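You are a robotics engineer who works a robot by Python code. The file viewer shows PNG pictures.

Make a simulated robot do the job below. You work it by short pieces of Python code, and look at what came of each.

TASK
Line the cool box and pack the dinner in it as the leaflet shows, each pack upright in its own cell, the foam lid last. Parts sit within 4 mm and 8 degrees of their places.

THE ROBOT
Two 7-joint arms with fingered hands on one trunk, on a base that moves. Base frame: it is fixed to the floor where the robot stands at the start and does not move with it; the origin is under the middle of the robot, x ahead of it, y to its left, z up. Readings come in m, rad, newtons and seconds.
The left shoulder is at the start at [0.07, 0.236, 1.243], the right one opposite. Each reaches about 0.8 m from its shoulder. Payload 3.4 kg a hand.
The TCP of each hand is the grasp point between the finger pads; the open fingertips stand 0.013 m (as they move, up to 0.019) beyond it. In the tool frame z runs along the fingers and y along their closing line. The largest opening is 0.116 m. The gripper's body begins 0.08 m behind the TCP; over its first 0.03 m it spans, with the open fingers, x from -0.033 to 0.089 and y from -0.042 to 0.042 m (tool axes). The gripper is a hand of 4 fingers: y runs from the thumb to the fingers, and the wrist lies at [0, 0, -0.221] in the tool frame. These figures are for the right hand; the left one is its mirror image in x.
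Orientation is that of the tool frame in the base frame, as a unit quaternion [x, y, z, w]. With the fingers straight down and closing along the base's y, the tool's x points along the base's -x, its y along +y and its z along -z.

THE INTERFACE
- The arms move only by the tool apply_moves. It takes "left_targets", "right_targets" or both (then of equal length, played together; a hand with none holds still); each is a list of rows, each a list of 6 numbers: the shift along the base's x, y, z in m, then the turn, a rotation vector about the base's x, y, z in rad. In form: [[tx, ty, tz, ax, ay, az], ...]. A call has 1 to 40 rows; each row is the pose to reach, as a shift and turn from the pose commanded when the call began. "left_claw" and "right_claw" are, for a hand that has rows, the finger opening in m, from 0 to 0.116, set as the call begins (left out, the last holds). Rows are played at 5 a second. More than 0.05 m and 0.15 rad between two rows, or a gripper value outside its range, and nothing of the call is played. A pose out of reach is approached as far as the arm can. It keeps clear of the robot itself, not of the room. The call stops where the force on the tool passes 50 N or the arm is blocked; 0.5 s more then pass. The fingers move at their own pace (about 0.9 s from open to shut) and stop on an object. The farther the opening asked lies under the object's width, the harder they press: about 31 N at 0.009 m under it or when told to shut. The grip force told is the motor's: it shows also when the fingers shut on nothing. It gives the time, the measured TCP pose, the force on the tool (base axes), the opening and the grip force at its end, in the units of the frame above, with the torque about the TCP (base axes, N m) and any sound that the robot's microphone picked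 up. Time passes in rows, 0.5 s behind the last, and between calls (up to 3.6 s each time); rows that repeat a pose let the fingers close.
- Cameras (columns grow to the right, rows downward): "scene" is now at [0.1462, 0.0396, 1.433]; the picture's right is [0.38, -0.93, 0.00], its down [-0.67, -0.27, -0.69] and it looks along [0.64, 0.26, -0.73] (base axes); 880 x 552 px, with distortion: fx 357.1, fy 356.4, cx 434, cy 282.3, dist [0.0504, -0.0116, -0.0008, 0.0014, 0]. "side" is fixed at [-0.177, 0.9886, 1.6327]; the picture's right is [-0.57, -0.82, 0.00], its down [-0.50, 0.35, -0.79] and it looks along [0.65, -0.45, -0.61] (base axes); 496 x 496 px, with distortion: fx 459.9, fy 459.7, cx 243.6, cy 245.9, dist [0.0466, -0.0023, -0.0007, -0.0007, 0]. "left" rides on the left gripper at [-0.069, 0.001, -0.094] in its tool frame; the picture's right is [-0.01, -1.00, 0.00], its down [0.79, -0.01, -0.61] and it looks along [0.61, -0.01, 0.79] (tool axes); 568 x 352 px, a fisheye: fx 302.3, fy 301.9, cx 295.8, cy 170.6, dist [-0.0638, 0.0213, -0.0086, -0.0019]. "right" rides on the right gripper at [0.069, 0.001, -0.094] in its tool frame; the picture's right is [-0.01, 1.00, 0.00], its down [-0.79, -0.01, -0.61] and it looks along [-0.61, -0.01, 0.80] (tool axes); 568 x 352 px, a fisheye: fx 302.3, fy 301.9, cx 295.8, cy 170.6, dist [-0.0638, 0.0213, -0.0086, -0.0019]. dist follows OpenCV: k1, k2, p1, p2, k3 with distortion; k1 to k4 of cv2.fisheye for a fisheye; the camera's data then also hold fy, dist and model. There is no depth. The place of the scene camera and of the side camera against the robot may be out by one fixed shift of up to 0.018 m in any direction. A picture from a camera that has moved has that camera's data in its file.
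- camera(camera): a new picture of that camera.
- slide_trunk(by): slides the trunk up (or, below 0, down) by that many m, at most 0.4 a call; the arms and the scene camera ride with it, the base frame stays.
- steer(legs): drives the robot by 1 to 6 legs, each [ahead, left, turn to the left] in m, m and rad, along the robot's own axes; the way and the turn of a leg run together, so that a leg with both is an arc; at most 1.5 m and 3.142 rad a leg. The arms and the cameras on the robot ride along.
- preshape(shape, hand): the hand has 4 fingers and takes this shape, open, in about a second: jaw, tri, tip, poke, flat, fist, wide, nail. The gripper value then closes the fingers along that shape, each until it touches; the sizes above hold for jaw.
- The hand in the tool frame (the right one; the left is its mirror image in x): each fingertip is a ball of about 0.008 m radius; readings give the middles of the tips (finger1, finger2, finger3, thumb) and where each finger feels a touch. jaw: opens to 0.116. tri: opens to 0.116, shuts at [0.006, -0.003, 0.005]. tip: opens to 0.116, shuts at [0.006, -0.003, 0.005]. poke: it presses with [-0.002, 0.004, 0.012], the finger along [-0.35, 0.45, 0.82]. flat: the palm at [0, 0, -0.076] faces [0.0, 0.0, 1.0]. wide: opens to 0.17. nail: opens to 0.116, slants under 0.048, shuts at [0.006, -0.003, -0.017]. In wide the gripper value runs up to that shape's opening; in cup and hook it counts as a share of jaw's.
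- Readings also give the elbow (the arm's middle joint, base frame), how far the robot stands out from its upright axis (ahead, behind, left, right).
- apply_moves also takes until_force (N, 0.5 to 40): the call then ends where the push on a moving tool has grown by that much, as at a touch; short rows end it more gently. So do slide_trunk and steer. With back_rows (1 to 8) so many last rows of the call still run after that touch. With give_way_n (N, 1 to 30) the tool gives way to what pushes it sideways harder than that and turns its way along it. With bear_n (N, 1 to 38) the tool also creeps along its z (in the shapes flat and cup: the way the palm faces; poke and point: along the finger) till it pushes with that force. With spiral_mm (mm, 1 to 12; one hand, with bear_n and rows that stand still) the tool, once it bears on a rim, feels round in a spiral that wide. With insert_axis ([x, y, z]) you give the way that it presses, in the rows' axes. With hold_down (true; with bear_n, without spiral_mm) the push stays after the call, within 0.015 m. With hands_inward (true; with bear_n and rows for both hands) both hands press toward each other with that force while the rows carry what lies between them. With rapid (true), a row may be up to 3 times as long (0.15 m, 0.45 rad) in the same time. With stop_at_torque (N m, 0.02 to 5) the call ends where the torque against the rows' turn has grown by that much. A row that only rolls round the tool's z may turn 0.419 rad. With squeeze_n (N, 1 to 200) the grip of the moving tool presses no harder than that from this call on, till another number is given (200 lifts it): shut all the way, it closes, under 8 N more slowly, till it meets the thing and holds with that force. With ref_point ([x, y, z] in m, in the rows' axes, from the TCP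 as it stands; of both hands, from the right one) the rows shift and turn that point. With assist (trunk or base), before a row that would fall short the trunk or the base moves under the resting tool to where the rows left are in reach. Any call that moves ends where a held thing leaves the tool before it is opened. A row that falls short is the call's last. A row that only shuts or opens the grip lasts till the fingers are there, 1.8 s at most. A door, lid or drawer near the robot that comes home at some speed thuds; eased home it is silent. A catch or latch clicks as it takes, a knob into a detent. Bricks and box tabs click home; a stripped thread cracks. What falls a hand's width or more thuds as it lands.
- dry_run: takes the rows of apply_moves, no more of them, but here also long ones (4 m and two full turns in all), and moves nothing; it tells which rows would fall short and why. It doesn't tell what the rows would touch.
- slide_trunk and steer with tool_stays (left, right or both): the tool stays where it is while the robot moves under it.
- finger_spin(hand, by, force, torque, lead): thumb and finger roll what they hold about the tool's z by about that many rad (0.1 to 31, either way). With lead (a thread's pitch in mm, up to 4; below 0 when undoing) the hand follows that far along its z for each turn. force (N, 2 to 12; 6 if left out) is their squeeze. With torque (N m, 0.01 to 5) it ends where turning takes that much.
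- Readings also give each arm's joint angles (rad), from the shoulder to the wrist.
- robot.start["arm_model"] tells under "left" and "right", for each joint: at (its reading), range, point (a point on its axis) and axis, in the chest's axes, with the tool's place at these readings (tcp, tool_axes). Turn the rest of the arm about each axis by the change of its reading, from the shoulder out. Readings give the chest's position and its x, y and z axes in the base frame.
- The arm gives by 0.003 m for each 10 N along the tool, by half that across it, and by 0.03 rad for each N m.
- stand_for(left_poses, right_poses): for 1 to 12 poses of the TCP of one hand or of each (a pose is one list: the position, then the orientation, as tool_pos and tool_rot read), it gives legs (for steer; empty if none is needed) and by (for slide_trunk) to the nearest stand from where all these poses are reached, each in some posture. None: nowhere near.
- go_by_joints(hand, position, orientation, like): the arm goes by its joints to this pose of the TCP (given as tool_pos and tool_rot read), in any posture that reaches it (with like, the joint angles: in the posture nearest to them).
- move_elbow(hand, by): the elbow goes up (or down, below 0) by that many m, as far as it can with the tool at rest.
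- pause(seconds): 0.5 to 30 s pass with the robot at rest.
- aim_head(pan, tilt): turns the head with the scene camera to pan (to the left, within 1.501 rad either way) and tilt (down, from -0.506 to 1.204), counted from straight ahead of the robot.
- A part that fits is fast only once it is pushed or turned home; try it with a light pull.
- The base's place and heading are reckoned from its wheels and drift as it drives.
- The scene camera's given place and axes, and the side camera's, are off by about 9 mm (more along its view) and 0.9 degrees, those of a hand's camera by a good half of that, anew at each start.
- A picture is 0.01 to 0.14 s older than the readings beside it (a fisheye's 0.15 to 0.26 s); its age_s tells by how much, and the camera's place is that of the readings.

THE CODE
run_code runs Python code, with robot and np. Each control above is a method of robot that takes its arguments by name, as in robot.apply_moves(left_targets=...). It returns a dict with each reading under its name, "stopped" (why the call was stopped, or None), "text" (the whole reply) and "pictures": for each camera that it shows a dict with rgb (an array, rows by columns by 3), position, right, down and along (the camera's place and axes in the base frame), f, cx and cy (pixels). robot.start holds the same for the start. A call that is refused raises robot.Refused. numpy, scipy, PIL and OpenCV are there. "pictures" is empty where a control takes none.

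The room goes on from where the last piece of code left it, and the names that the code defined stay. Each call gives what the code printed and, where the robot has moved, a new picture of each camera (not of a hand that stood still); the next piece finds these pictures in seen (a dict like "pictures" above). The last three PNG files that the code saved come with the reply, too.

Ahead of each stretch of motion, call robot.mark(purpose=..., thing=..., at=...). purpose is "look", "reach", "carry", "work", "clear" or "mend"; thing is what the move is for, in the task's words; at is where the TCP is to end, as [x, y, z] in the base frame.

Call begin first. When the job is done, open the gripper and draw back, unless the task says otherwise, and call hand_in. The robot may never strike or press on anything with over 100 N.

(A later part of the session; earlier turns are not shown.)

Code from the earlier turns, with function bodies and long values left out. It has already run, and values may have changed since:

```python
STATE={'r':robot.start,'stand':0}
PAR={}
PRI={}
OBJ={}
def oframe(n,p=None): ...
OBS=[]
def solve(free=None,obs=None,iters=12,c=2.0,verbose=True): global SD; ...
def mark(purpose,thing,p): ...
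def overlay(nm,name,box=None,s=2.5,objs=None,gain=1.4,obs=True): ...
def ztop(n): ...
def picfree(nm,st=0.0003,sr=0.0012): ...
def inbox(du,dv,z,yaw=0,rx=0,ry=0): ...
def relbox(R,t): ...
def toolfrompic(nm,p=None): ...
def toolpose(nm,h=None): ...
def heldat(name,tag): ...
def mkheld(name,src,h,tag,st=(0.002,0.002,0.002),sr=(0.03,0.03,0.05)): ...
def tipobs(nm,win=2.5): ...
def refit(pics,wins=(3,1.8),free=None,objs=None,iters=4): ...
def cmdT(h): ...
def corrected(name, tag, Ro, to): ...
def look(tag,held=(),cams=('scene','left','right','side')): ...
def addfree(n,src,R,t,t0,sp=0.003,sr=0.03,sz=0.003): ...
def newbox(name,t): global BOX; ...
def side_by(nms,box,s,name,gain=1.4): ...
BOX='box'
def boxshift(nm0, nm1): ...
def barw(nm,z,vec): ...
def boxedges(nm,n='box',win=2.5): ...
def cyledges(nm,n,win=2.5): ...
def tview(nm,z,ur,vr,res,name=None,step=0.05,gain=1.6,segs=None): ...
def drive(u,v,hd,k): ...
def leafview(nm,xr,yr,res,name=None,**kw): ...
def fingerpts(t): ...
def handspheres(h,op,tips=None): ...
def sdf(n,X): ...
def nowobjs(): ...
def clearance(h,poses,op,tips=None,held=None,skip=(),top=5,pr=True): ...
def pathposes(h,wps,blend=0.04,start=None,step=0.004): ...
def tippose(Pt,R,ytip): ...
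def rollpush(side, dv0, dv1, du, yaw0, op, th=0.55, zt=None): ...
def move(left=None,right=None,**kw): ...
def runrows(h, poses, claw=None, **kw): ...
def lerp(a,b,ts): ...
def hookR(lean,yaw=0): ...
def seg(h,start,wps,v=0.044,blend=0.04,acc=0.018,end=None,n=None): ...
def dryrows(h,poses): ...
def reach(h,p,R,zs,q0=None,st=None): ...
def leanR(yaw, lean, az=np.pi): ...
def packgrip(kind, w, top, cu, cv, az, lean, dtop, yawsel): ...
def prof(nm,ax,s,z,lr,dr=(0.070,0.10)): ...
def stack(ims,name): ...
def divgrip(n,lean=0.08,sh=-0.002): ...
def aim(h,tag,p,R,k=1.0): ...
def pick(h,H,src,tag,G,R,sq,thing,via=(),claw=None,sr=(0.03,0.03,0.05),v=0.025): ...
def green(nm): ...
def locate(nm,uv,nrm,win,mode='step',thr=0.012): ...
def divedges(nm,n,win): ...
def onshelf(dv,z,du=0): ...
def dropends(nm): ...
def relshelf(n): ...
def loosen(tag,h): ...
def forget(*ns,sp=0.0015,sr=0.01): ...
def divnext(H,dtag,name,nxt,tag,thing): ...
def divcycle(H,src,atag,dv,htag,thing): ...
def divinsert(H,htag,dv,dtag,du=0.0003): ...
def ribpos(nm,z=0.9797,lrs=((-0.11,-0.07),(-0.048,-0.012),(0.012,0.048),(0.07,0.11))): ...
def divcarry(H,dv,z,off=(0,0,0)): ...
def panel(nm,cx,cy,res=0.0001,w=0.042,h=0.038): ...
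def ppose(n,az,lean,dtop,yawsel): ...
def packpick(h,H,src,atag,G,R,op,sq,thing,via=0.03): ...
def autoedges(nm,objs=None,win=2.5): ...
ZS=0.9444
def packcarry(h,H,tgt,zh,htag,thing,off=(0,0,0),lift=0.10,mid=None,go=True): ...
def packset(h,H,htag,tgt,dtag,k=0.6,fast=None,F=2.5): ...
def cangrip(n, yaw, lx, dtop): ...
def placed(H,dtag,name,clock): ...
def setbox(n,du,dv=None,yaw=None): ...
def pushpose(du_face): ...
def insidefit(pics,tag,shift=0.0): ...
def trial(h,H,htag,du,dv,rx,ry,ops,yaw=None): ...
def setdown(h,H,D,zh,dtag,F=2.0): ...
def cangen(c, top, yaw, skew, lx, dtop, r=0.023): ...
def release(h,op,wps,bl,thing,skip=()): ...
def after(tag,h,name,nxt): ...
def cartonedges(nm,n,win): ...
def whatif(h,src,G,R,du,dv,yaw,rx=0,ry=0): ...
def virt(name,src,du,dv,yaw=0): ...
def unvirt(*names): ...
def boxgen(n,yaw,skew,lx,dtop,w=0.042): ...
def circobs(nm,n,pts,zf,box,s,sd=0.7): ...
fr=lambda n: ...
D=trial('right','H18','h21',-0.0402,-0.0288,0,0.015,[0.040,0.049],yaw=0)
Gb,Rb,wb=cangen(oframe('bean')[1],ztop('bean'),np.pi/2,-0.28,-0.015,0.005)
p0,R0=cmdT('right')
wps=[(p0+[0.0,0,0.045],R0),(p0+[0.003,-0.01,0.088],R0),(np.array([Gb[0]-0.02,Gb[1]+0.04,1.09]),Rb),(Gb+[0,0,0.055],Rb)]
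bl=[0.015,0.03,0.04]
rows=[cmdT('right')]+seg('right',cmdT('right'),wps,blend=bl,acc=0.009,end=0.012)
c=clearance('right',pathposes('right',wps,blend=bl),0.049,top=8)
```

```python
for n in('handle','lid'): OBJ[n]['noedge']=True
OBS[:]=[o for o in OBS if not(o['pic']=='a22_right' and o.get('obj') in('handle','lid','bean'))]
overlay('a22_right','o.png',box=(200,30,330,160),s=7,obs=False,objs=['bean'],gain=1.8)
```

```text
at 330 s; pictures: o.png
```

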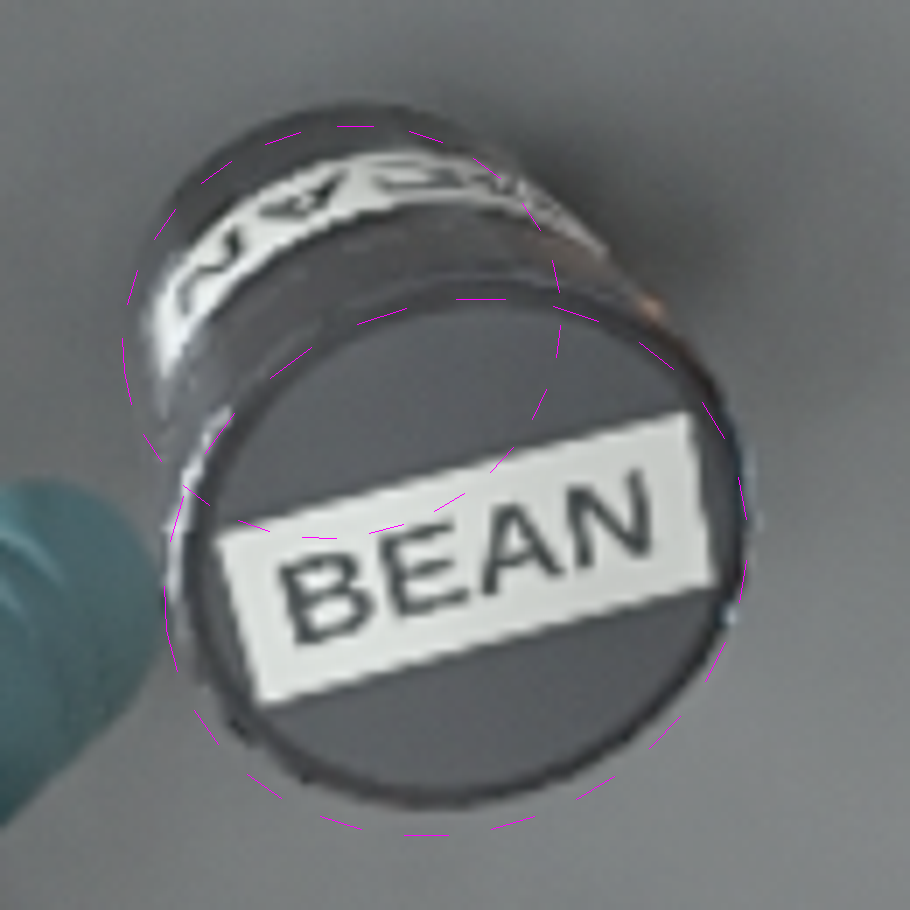

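```python
circobs('a22_right','bean',[(170,590),(195,683),(240,742),(310,787),(430,812),(550,790),(650,730),(725,635),(756,520),(735,405)],1,(200,30),7)
circobs('a22_right','bean',[(165,212),(220,150),(290,113),(360,102),(430,114)],0,(200,30),7)
for k in PAR:
    if k.startswith('a22_right.'): PAR[k]=0
fr=lambda n:n.startswith('a22_right')
solve(free=fr,obs=[o for o in OBS if o['pic']=='a22_right' and o.get('obj')=='bean'],iters=8,verbose=False); refit(['a22_right'],wins=(2.5,1.8),free=fr)
print(cmdT('right')[0]-toolfrompic('a22_right')[0])
overlay('a22_right','o.png',s=2.2,obs=True,objs=['bean','lid','handle','box'],gain=1.8)
```

```text
a22_right 39 rms 0.51 | 
[-0.0002 -0.0018 -0.0007]
at 330 s; pictures: o.png
```

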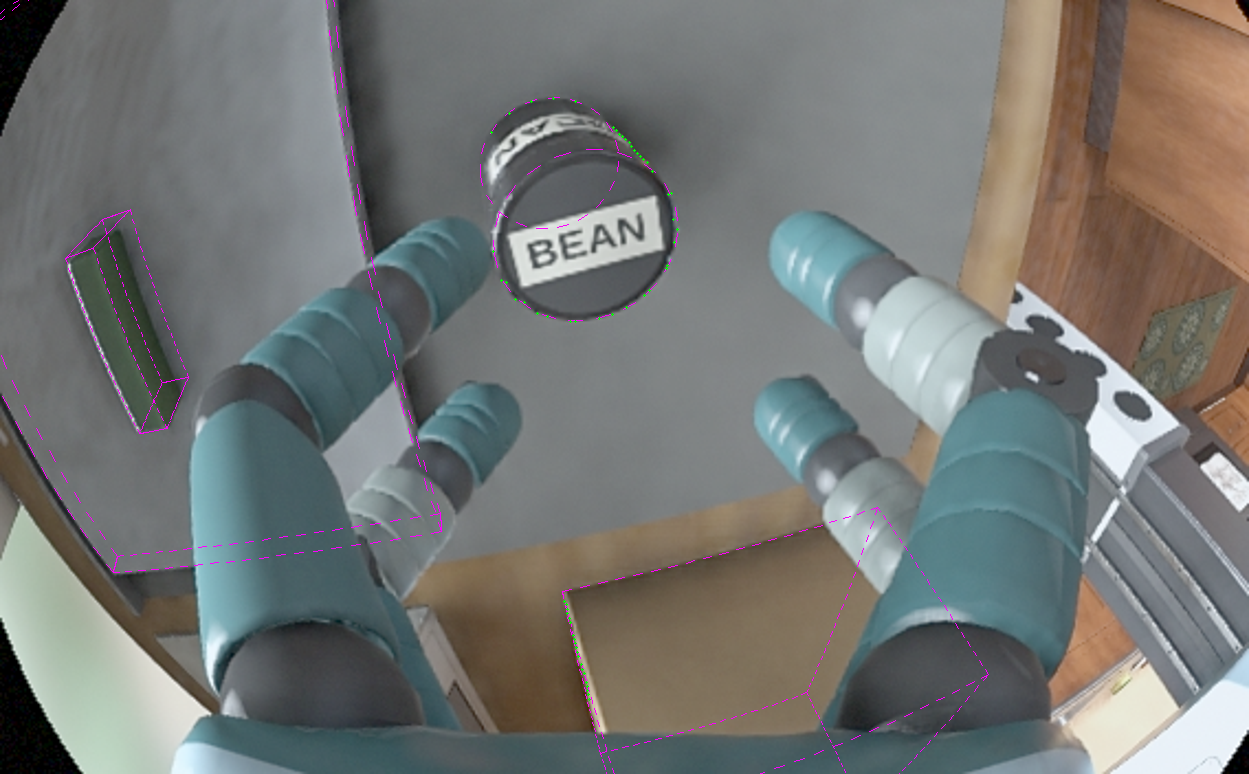

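```python
r=packpick('right','H19','bean','a22',Gb,Rb,0.049,9,'bean')
```

```text
clear mm: bean 5.7 tray 32.8 lid 35.6 handle 87.5 box 184.9
t=331.6 stopped=None
 right uvz=[ 0.6591 -0.2628  0.9611] ypr=[ 1.5668 -0.2707 -0.0101] F=[-1.0, -0.6, 0.5] M=[0.03, 0.01, 0.02] open=0.0487 grip=0.0 q=[ 1.29  0.84 -1.48  0.89 -1.64  1.63  0.06] 
 chest z 1.2952 | right joints allow a turn about the tool's z of: [2.967, -2.967]
gH19_right 24 rms 0.27 | 
tcp in object [0.0023 0.     0.0541]
t=333.0 stopped=None
 right uvz=[ 0.659  -0.263   0.9609] ypr=[ 1.5666 -0.2695 -0.0117] F=[0.5, 1.1, 0.3] M=[0.02, -0.02, -0.02] open=0.0304 grip=9.1 q=[ 1.29  0.84 -1.48  0.89 -1.64  1.63  0.06] 
 chest z 1.2952 | left_mean force: [0.03, 0.04, 0.08] ; right_mean force: [-0.03, 0.1, 0.2] ; right_touch: [[0.0144, 0.0178, 0.0026], [-0.0135, 0.0179, 0.0034], [-0.0154, -0.0178, 0.0058], [0.0151, -0.018, 0.005]] ; right joints allow a turn about the tool's z of: [2.967, -2.967]
 tips [[0.0188, 0.0226, 0.0041], [-0.0192, 0.0227, 0.0034], [-0.0191, -0.0219, 0.0049], [0.0189, -0.0215, 0.0039]]
qH19_right 15 rms 0.41 | qH19_scene 197 rms 0.28 | 
[('H19.dx', np.float64(0.0002)), ('H19.ax', np.float64(-0.0199)), ('H19.dy', np.float64(0.0022)), ('H19.ay', np.float64(0.041)), ('H19.dz', np.float64(0.0003)), ('H19.az', np.float64(-0.0033))]
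at 333 s; pictures: scene, right, side, o.png
```

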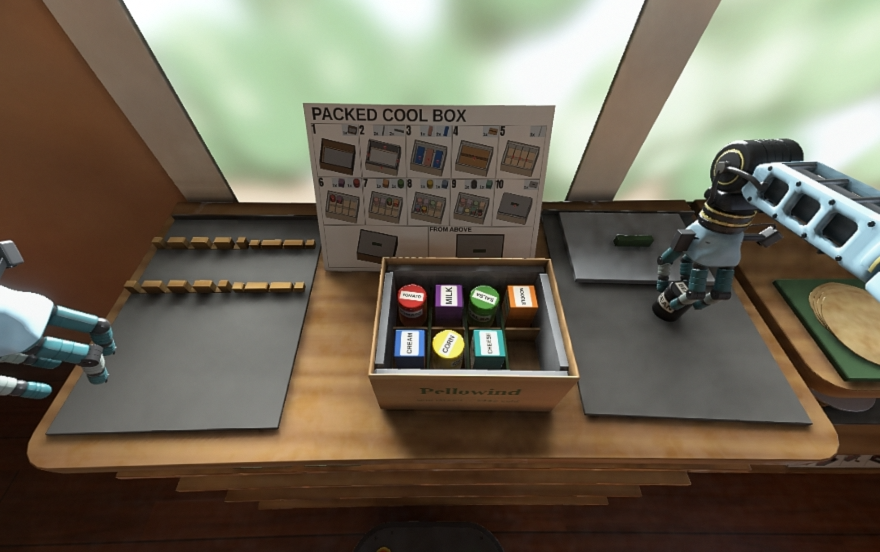

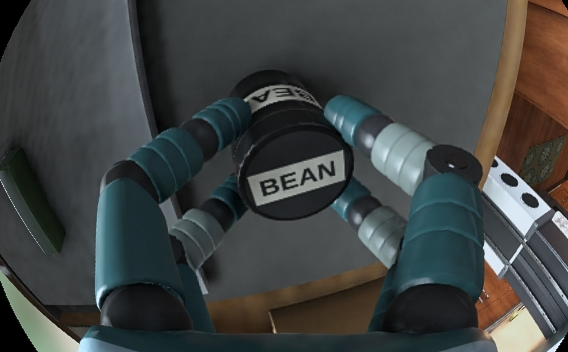

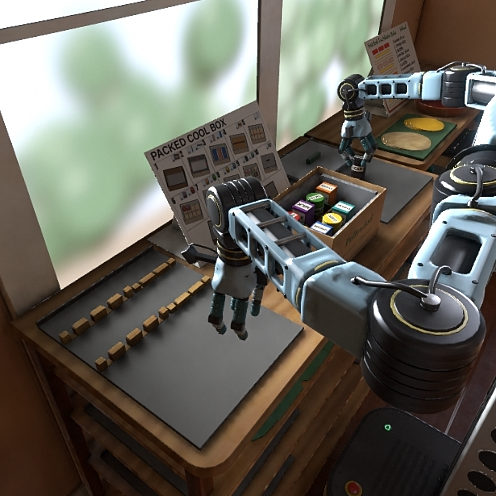

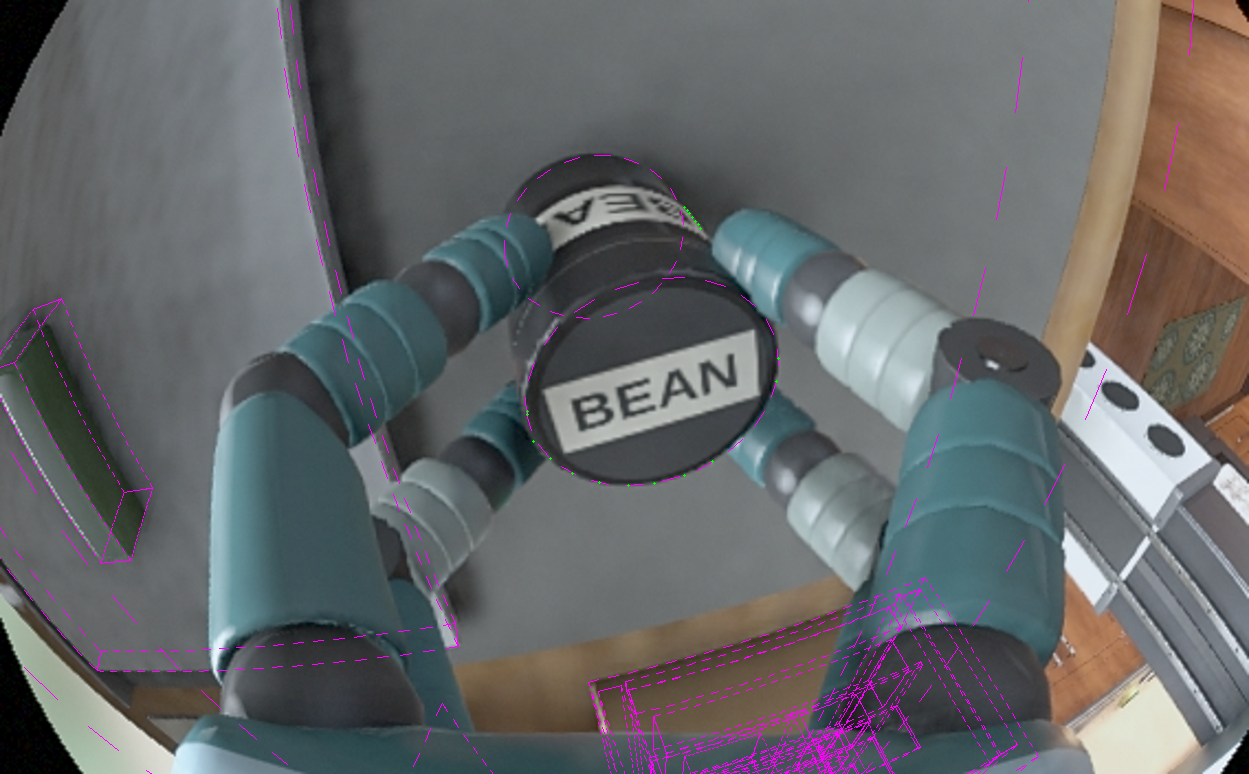

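```python
packcarry('right','H19',inbox(-0.0405,-0.0862,ZS,0.0,0,0.015),0.989,'h22','bean',off=np.array([-0.0003,-0.0012,0.0]),lift=0.06)
R0,t0=oframe('H19@h22'); print(oframe(BOX)[0].T@R0[:,2])
```

```text
clear mm: *tray -0.8 *linR 7.7 linR 7.7 *divR 11.5 *box 11.9 box 14.3 *cheeseB 15.0 *ribB 19.0
16 rows: every row is in reach
t=336.6 stopped=None
 right uvz=[0.5366 0.0219 1.0419] ypr=[ 1.5768 -0.2436  0.0018] F=[-1.1, 0.3, -1.2] M=[0.01, 0.0, 0.0] open=0.0305 grip=8.8 q=[ 1.4   0.8  -1.49  1.91 -1.48  1.68  1.12] 
 chest z 1.2947 | right_touch: [[0.0153, 0.018, 0.0028], [-0.0135, 0.0181, 0.0032], [-0.0147, -0.0178, 0.0051], [0.0148, -0.0183, 0.0034]] ; right joints allow a turn about the tool's z of: [1.92, -4.014]
h22_scene 168 rms 0.27 | h22_right 147 rms 0.56 | h22_side 76 rms 0.51 | 
[('H19.dx', np.float64(0.0006)), ('H19.ax', np.float64(-0.0105)), ('H19.dy', np.float64(0.0018)), ('H19.ay', np.float64(0.0129)), ('H19.dz', np.float64(0.0006)), ('H19.az', np.float64(-0.0032))]
(array([-0.0384, -0.0872,  0.9905]), array([ 0.0026, -0.013 , -0.0006])) [-0.0005 -0.0005 -0.0012]
[-0.013  -0.0026  0.9999]
at 337 s; pictures: scene, right, side, o.png, o2.png
```

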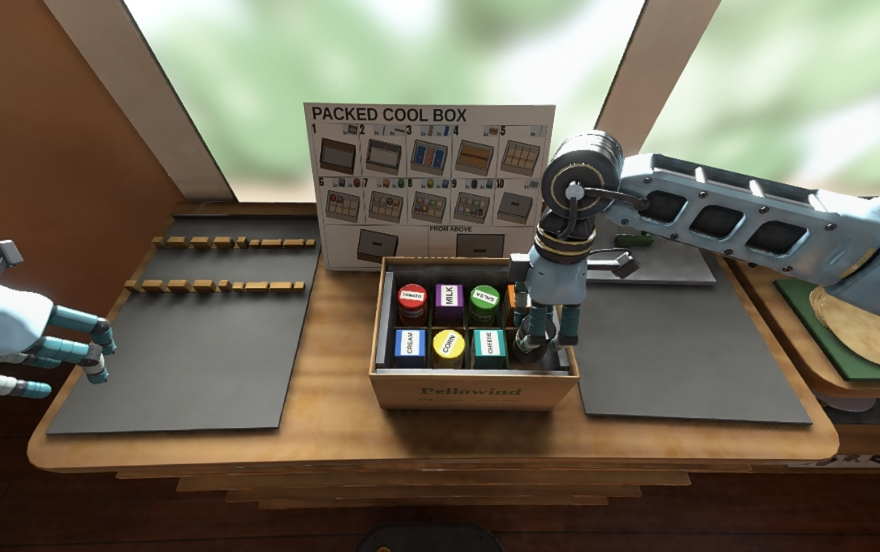

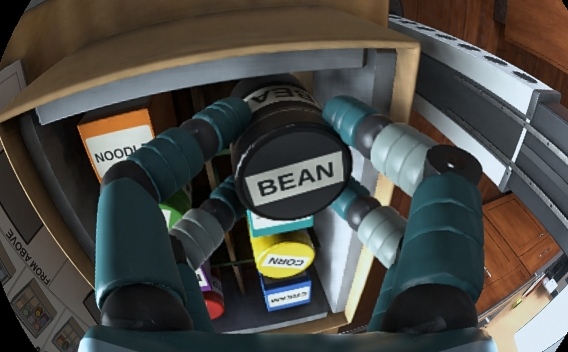

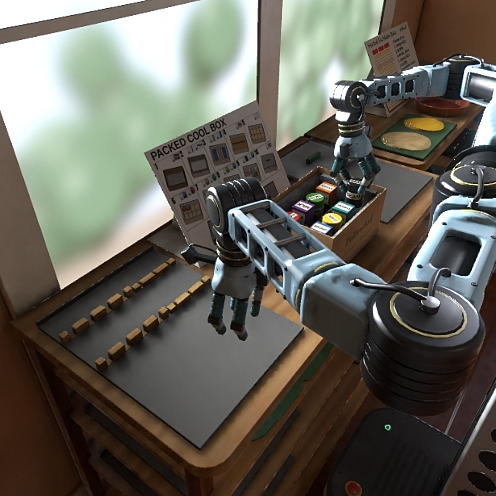

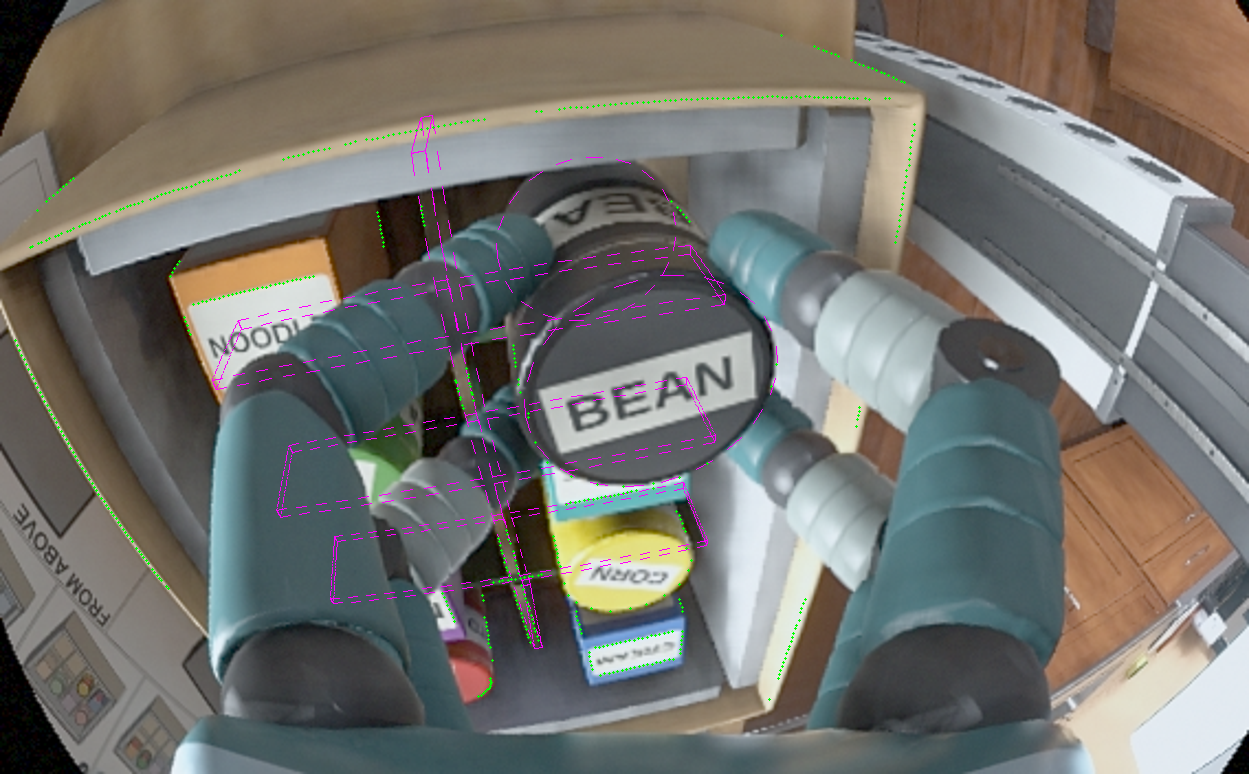

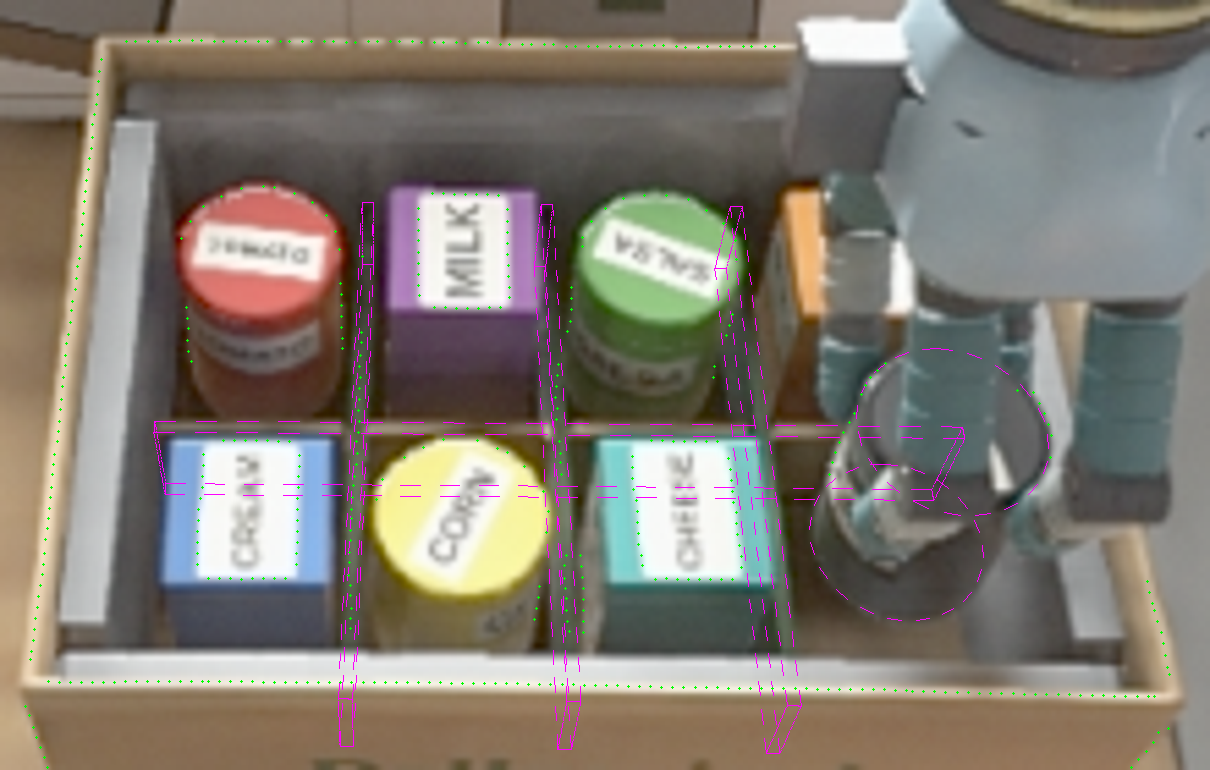

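```python
overlay('h22_right','o.png',box=(215,60,365,225),s=7,obs=False,objs=[],gain=2.0); overlay('h22_scene','o2.png',box=(500,305,570,372),s=14,obs=False,objs=[],gain=2.2)
```

```text
at 337 s; pictures: o.png, o2.png
```

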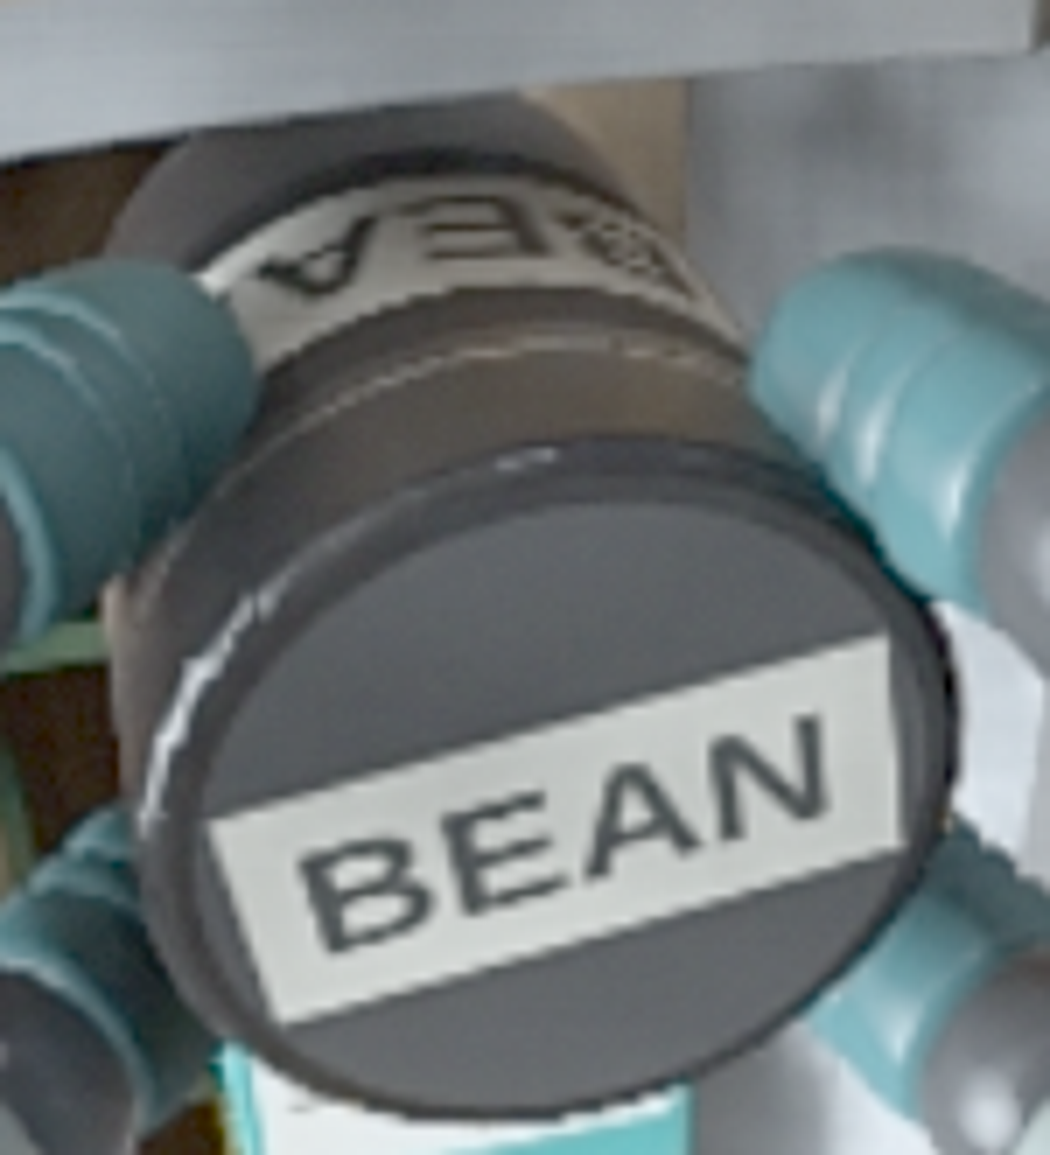

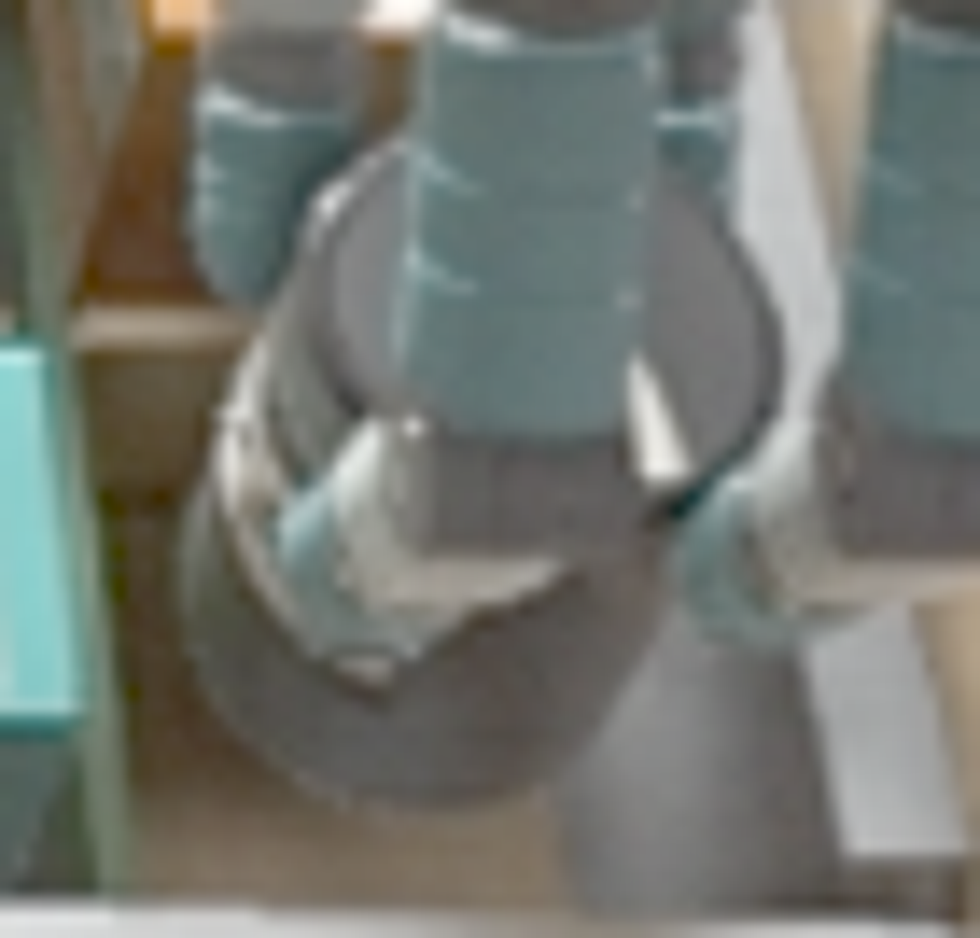

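```python
n='H19@h22'
circobs('h22_right',n,[(112,232),(140,185),(178,146),(525,92),(565,122)],0,(215,60),7)
circobs('h22_right',n,[(142,880),(185,985),(300,1087),(400,1116),(500,1122),(600,1111),(700,1078),(800,1015),(880,930),(945,825),(962,720),(945,630),(620,445),(530,458)],1,(215,60),7)
circobs('h22_scene',n,[(178,590),(200,680),(250,750),(330,800),(420,812),(500,800),(570,757)],0,(500,305),14,0.5)
circobs('h22_scene',n,[(783,350),(765,275),(735,225),(770,420),(335,185),(375,150)],1,(500,305),14,0.5)
for a in 'xyz': PRI[f'H19.a{a}']=(0,0.06); PRI[f'H19.d{a}']=(0,0.002)
new=['h22_scene','h22_right','h22_side']; fr=lambda n:n.startswith('h22_') or n.startswith('H19.')
solve(free=fr,obs=[o for o in OBS if o['pic'] in new],iters=8,verbose=False); refit(new,wins=(2.5,1.8),free=fr)
print([ (k,round(PAR[k],4)) for k in PAR if k.startswith('H19.')])
R0,t0=oframe(n); print(relbox(R0,t0), oframe(BOX)[0].T@R0[:,2], cmdT('right')[0]-toolfrompic('h22_right')[0])
overlay('h22_right','o.png',box=(180,30,400,250),s=5,obs=True,objs=[n,'linR'],gain=1.8); overlay('h22_scene','o2.png',box=(500,305,570,372),s=14,obs=True,objs=[n],gain=2.2)
for du,dv,ry in((-0.0412,-0.0865,0.0),(-0.0412,-0.086,0.015),(-0.0405,-0.086,0.0)):
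    D=trial('right','H19','h22',du,dv,0,ry,[0.030,0.040],yaw=0)
```

```text
h22_scene 192 rms 0.27 | h22_right 167 rms 0.59 | h22_side 76 rms 0.50 | 
[('H19.dx', np.float64(0.0016)), ('H19.ax', np.float64(-0.0065)), ('H19.dy', np.float64(0.001)), ('H19.ay', np.float64(0.0339)), ('H19.dz', np.float64(0.0011)), ('H19.az', np.float64(-0.002))]
(array([-0.0386, -0.0878,  0.9909]), array([0.007 , 0.0069, 0.0002])) [ 0.0069 -0.007   1.    ] [-0.0003 -0.0005 -0.0011]
-0.0412 -0.0865 0 0.0 [-0.0405 -0.0874  0.9974]
  clear mm: *shelfB -0.0 linR 1.1 noodleB 1.5 linF 1.9 divR 4.3 *divR 4.4
  clear mm: linF -0.8 noodleB 0.4 linR 1.1 divR 3.5 ribB 5.6 box 6.6
-0.0412 -0.086 0 0.015 [-0.0397 -0.0869  0.9974]
  clear mm: *shelfB -0.4 noodleB 0.2 linR 1.6 linF 3.2 divR 3.7 *divR 3.9
  clear mm: noodleB -0.9 linF 0.4 linR 1.6 divR 2.9 ribB 4.8 box 8.2
-0.0405 -0.086 0 0.0 [-0.0398 -0.0869  0.9974]
  clear mm: *shelfB -0.0 noodleB 1.1 linR 1.6 linF 2.6 divR 3.9 *divR 3.9
  clear mm: linF -0.2 noodleB -0.0 linR 1.6 divR 3.1 ribB 5.1 box 7.2
at 337 s; pictures: o.png, o2.png
```

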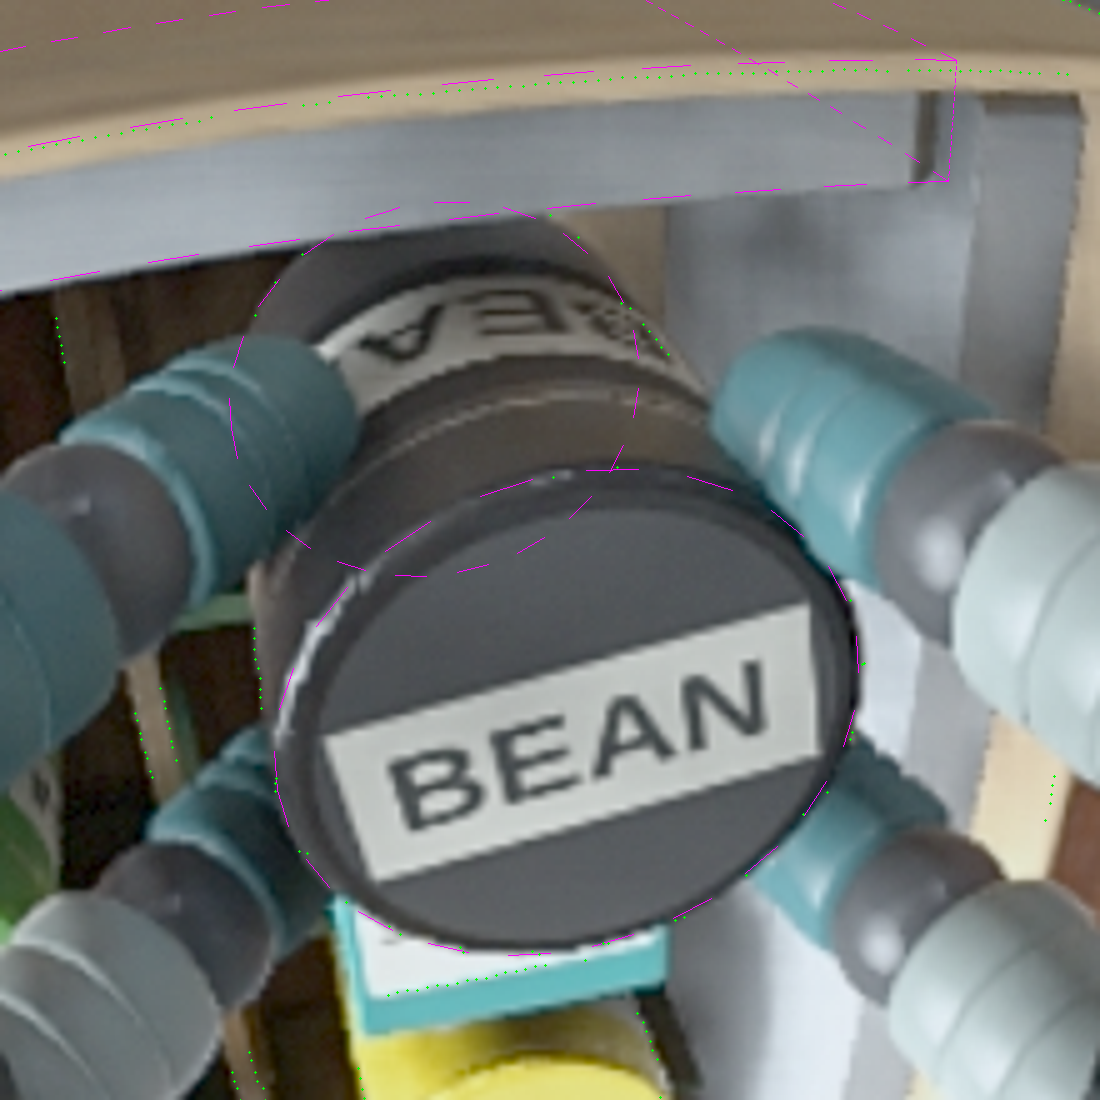

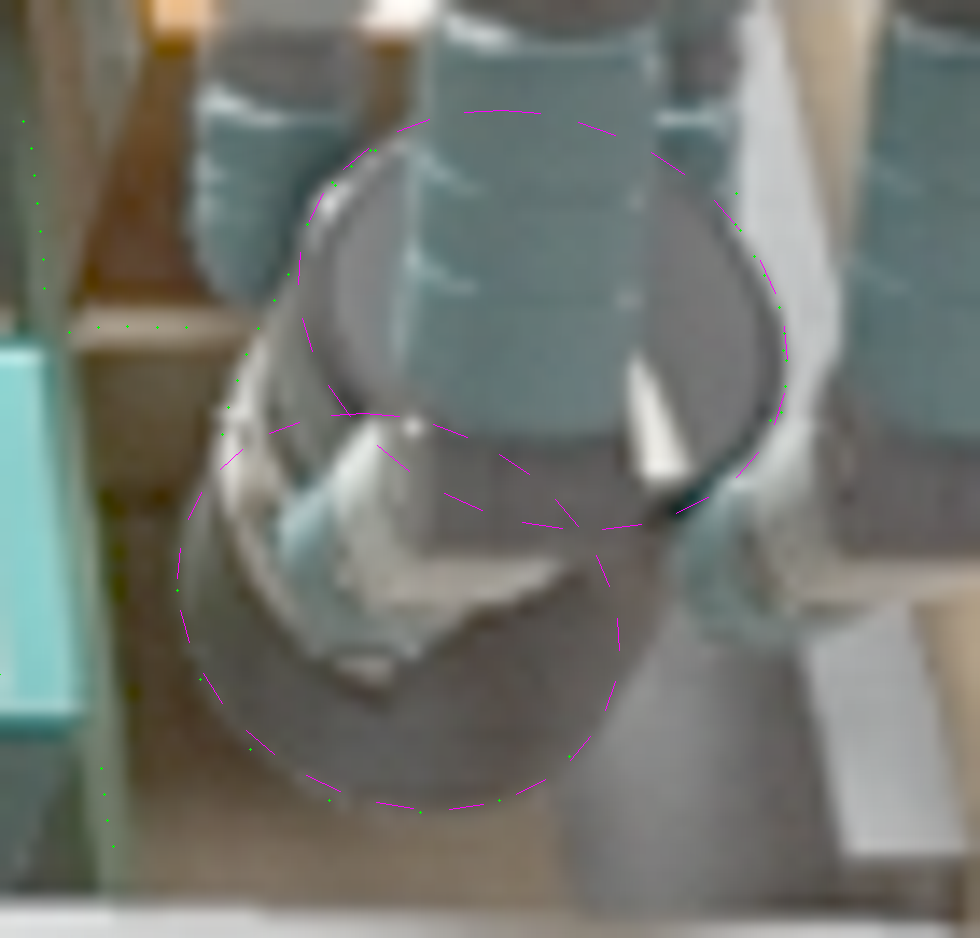

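```python
D=trial('right','H19','h22',-0.0409,-0.0860,-0.006,0.0,[0.030,0.037],yaw=0)
mark('carry','bean',D[0])
setdown('right','H19',D,oframe('H19@h22')[1][2],'d20')
```

```text
-0.0409 -0.086 -0.006 0.0 [-0.0402 -0.0866  0.9974]
  clear mm: *shelfB -0.2 noodleB 1.2 linR 2.1 linF 2.2 divR 3.7 *divR 3.9
  clear mm: linF 0.2 noodleB 0.4 linR 2.1 divR 3.1 ribB 6.4 box 7.2
t=339.5 stopped=stopped in row 12 (right hand): the force on the tool changed by as much as was asked; the commanded pose now lies on the row's line, as far along as the tool got
 right uvz=[0.5359 0.0229 0.9989] ypr=[ 1.5741 -0.2324 -0.0068] F=[-0.7, -0.6, -1.8] M=[0.0, 0.01, 0.02] open=0.0288 grip=9.0 q=[ 1.33  0.78 -1.54  1.89 -1.57  1.6   1.12] 
 chest z 1.2946 | right_touch: [[0.0148, 0.0166, 0.0035], [-0.0139, 0.0178, 0.003], [-0.0151, -0.0175, 0.0051], [0.0148, -0.0176, 0.0045]] ; right joints allow a turn about the tool's z of: [1.745, -4.014] ; stopped in row 12 (right hand): the force on the tool changed by as much as was asked; the commanded pose now lies on the row's line, as far along as the tool got
d20_scene 171 rms 0.27 | d20_right 110 rms 0.49 | 
(array([-0.0396, -0.0869,  0.945 ]), array([-0.0152, -0.0053,  0.0045])) cmd z - planned 0.0026 [10.6 -8.2 -9.8 -9. ]
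at 339 s; pictures: scene, right, side, o.png
```

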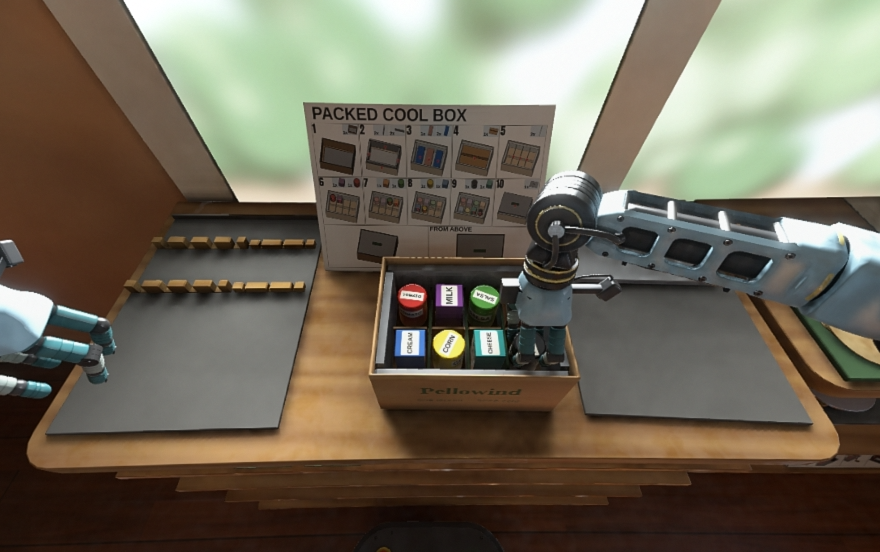

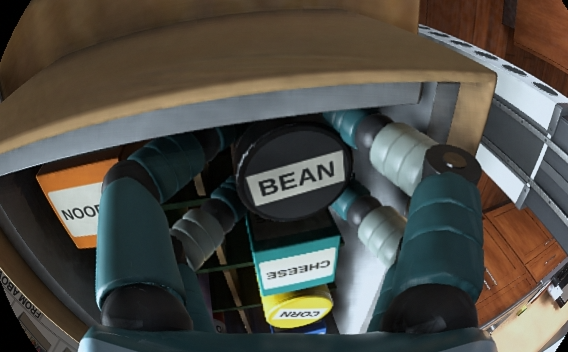

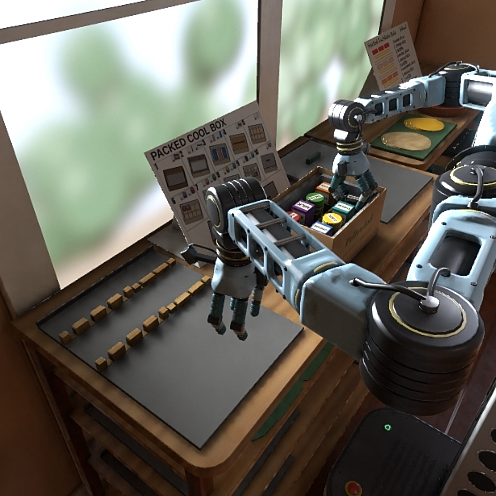

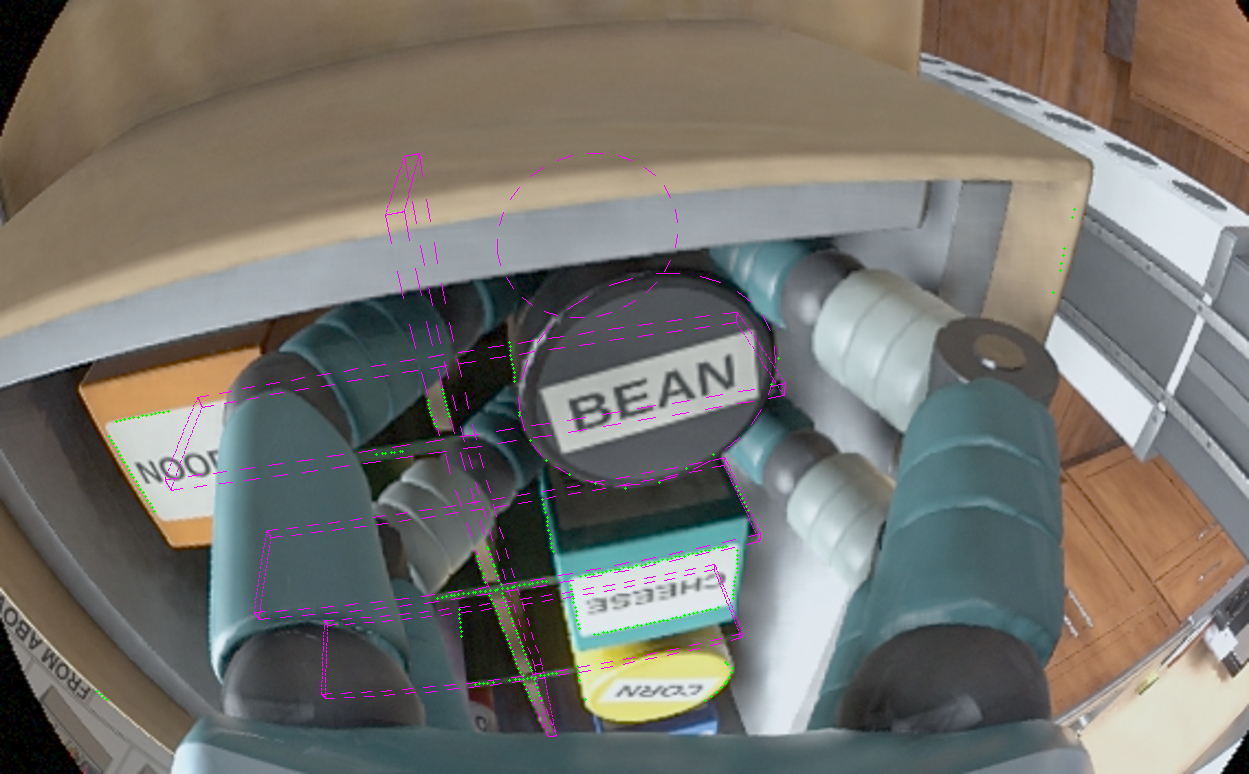

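```python
print(OBJ['lid'],OBJ['handle']); print([(k,round(PAR[k],4),PRI[k]) for k in PAR if k.startswith(('lid','handle','hd.','hand'))])
overlay('a22_right','o.png',box=(20,90,100,210),s=9,obs=False,objs=[],gain=2.2)
overlay('gH19_right','o2.png',box=(0,130,90,270),s=8,obs=False,objs=[],gain=2.2)
overlay('a20_scene','o3.png',box=(545,195,735,295),s=7,obs=False,objs=[],gain=1.8)
```

```text
{'dims': ('lid.W', 'lid.L', 'lid.H'), 'z0': <function <lambda> at 0x7f77c7f00fe0>, 'kind': 'cub', 'noedge': True} {'dims': ('hd.W', 'hd.L', <function <lambda> at 0x7f77c7bb80e0>), 'frame': <function <lambda> at 0x7f77c7bb8360>, 'kind': 'cub', 'parent': 'lid', 'noedge': True}
[('lid.W', np.float64(0.1863), (0.19, 0.01)), ('lid.L', np.float64(0.2578), (0.26, 0.01)), ('lid.H', np.float64(0.0112), (0.012, 0.002)), ('hd.W', np.float64(0.0136), (0.014, 0.005)), ('hd.L', np.float64(0.0706), (0.065, 0.02)), ('hd.H', np.float64(0.0197), (0.018, 0.01)), ('lid.u', np.float64(0.8133), (0.83, 1.0)), ('lid.v', np.float64(-0.2458), (-0.26, 1.0)), ('lid.yaw', np.float64(-0.0177), (0.0, 1.0))]
at 339 s; pictures: o.png, o2.png, o3.png
```

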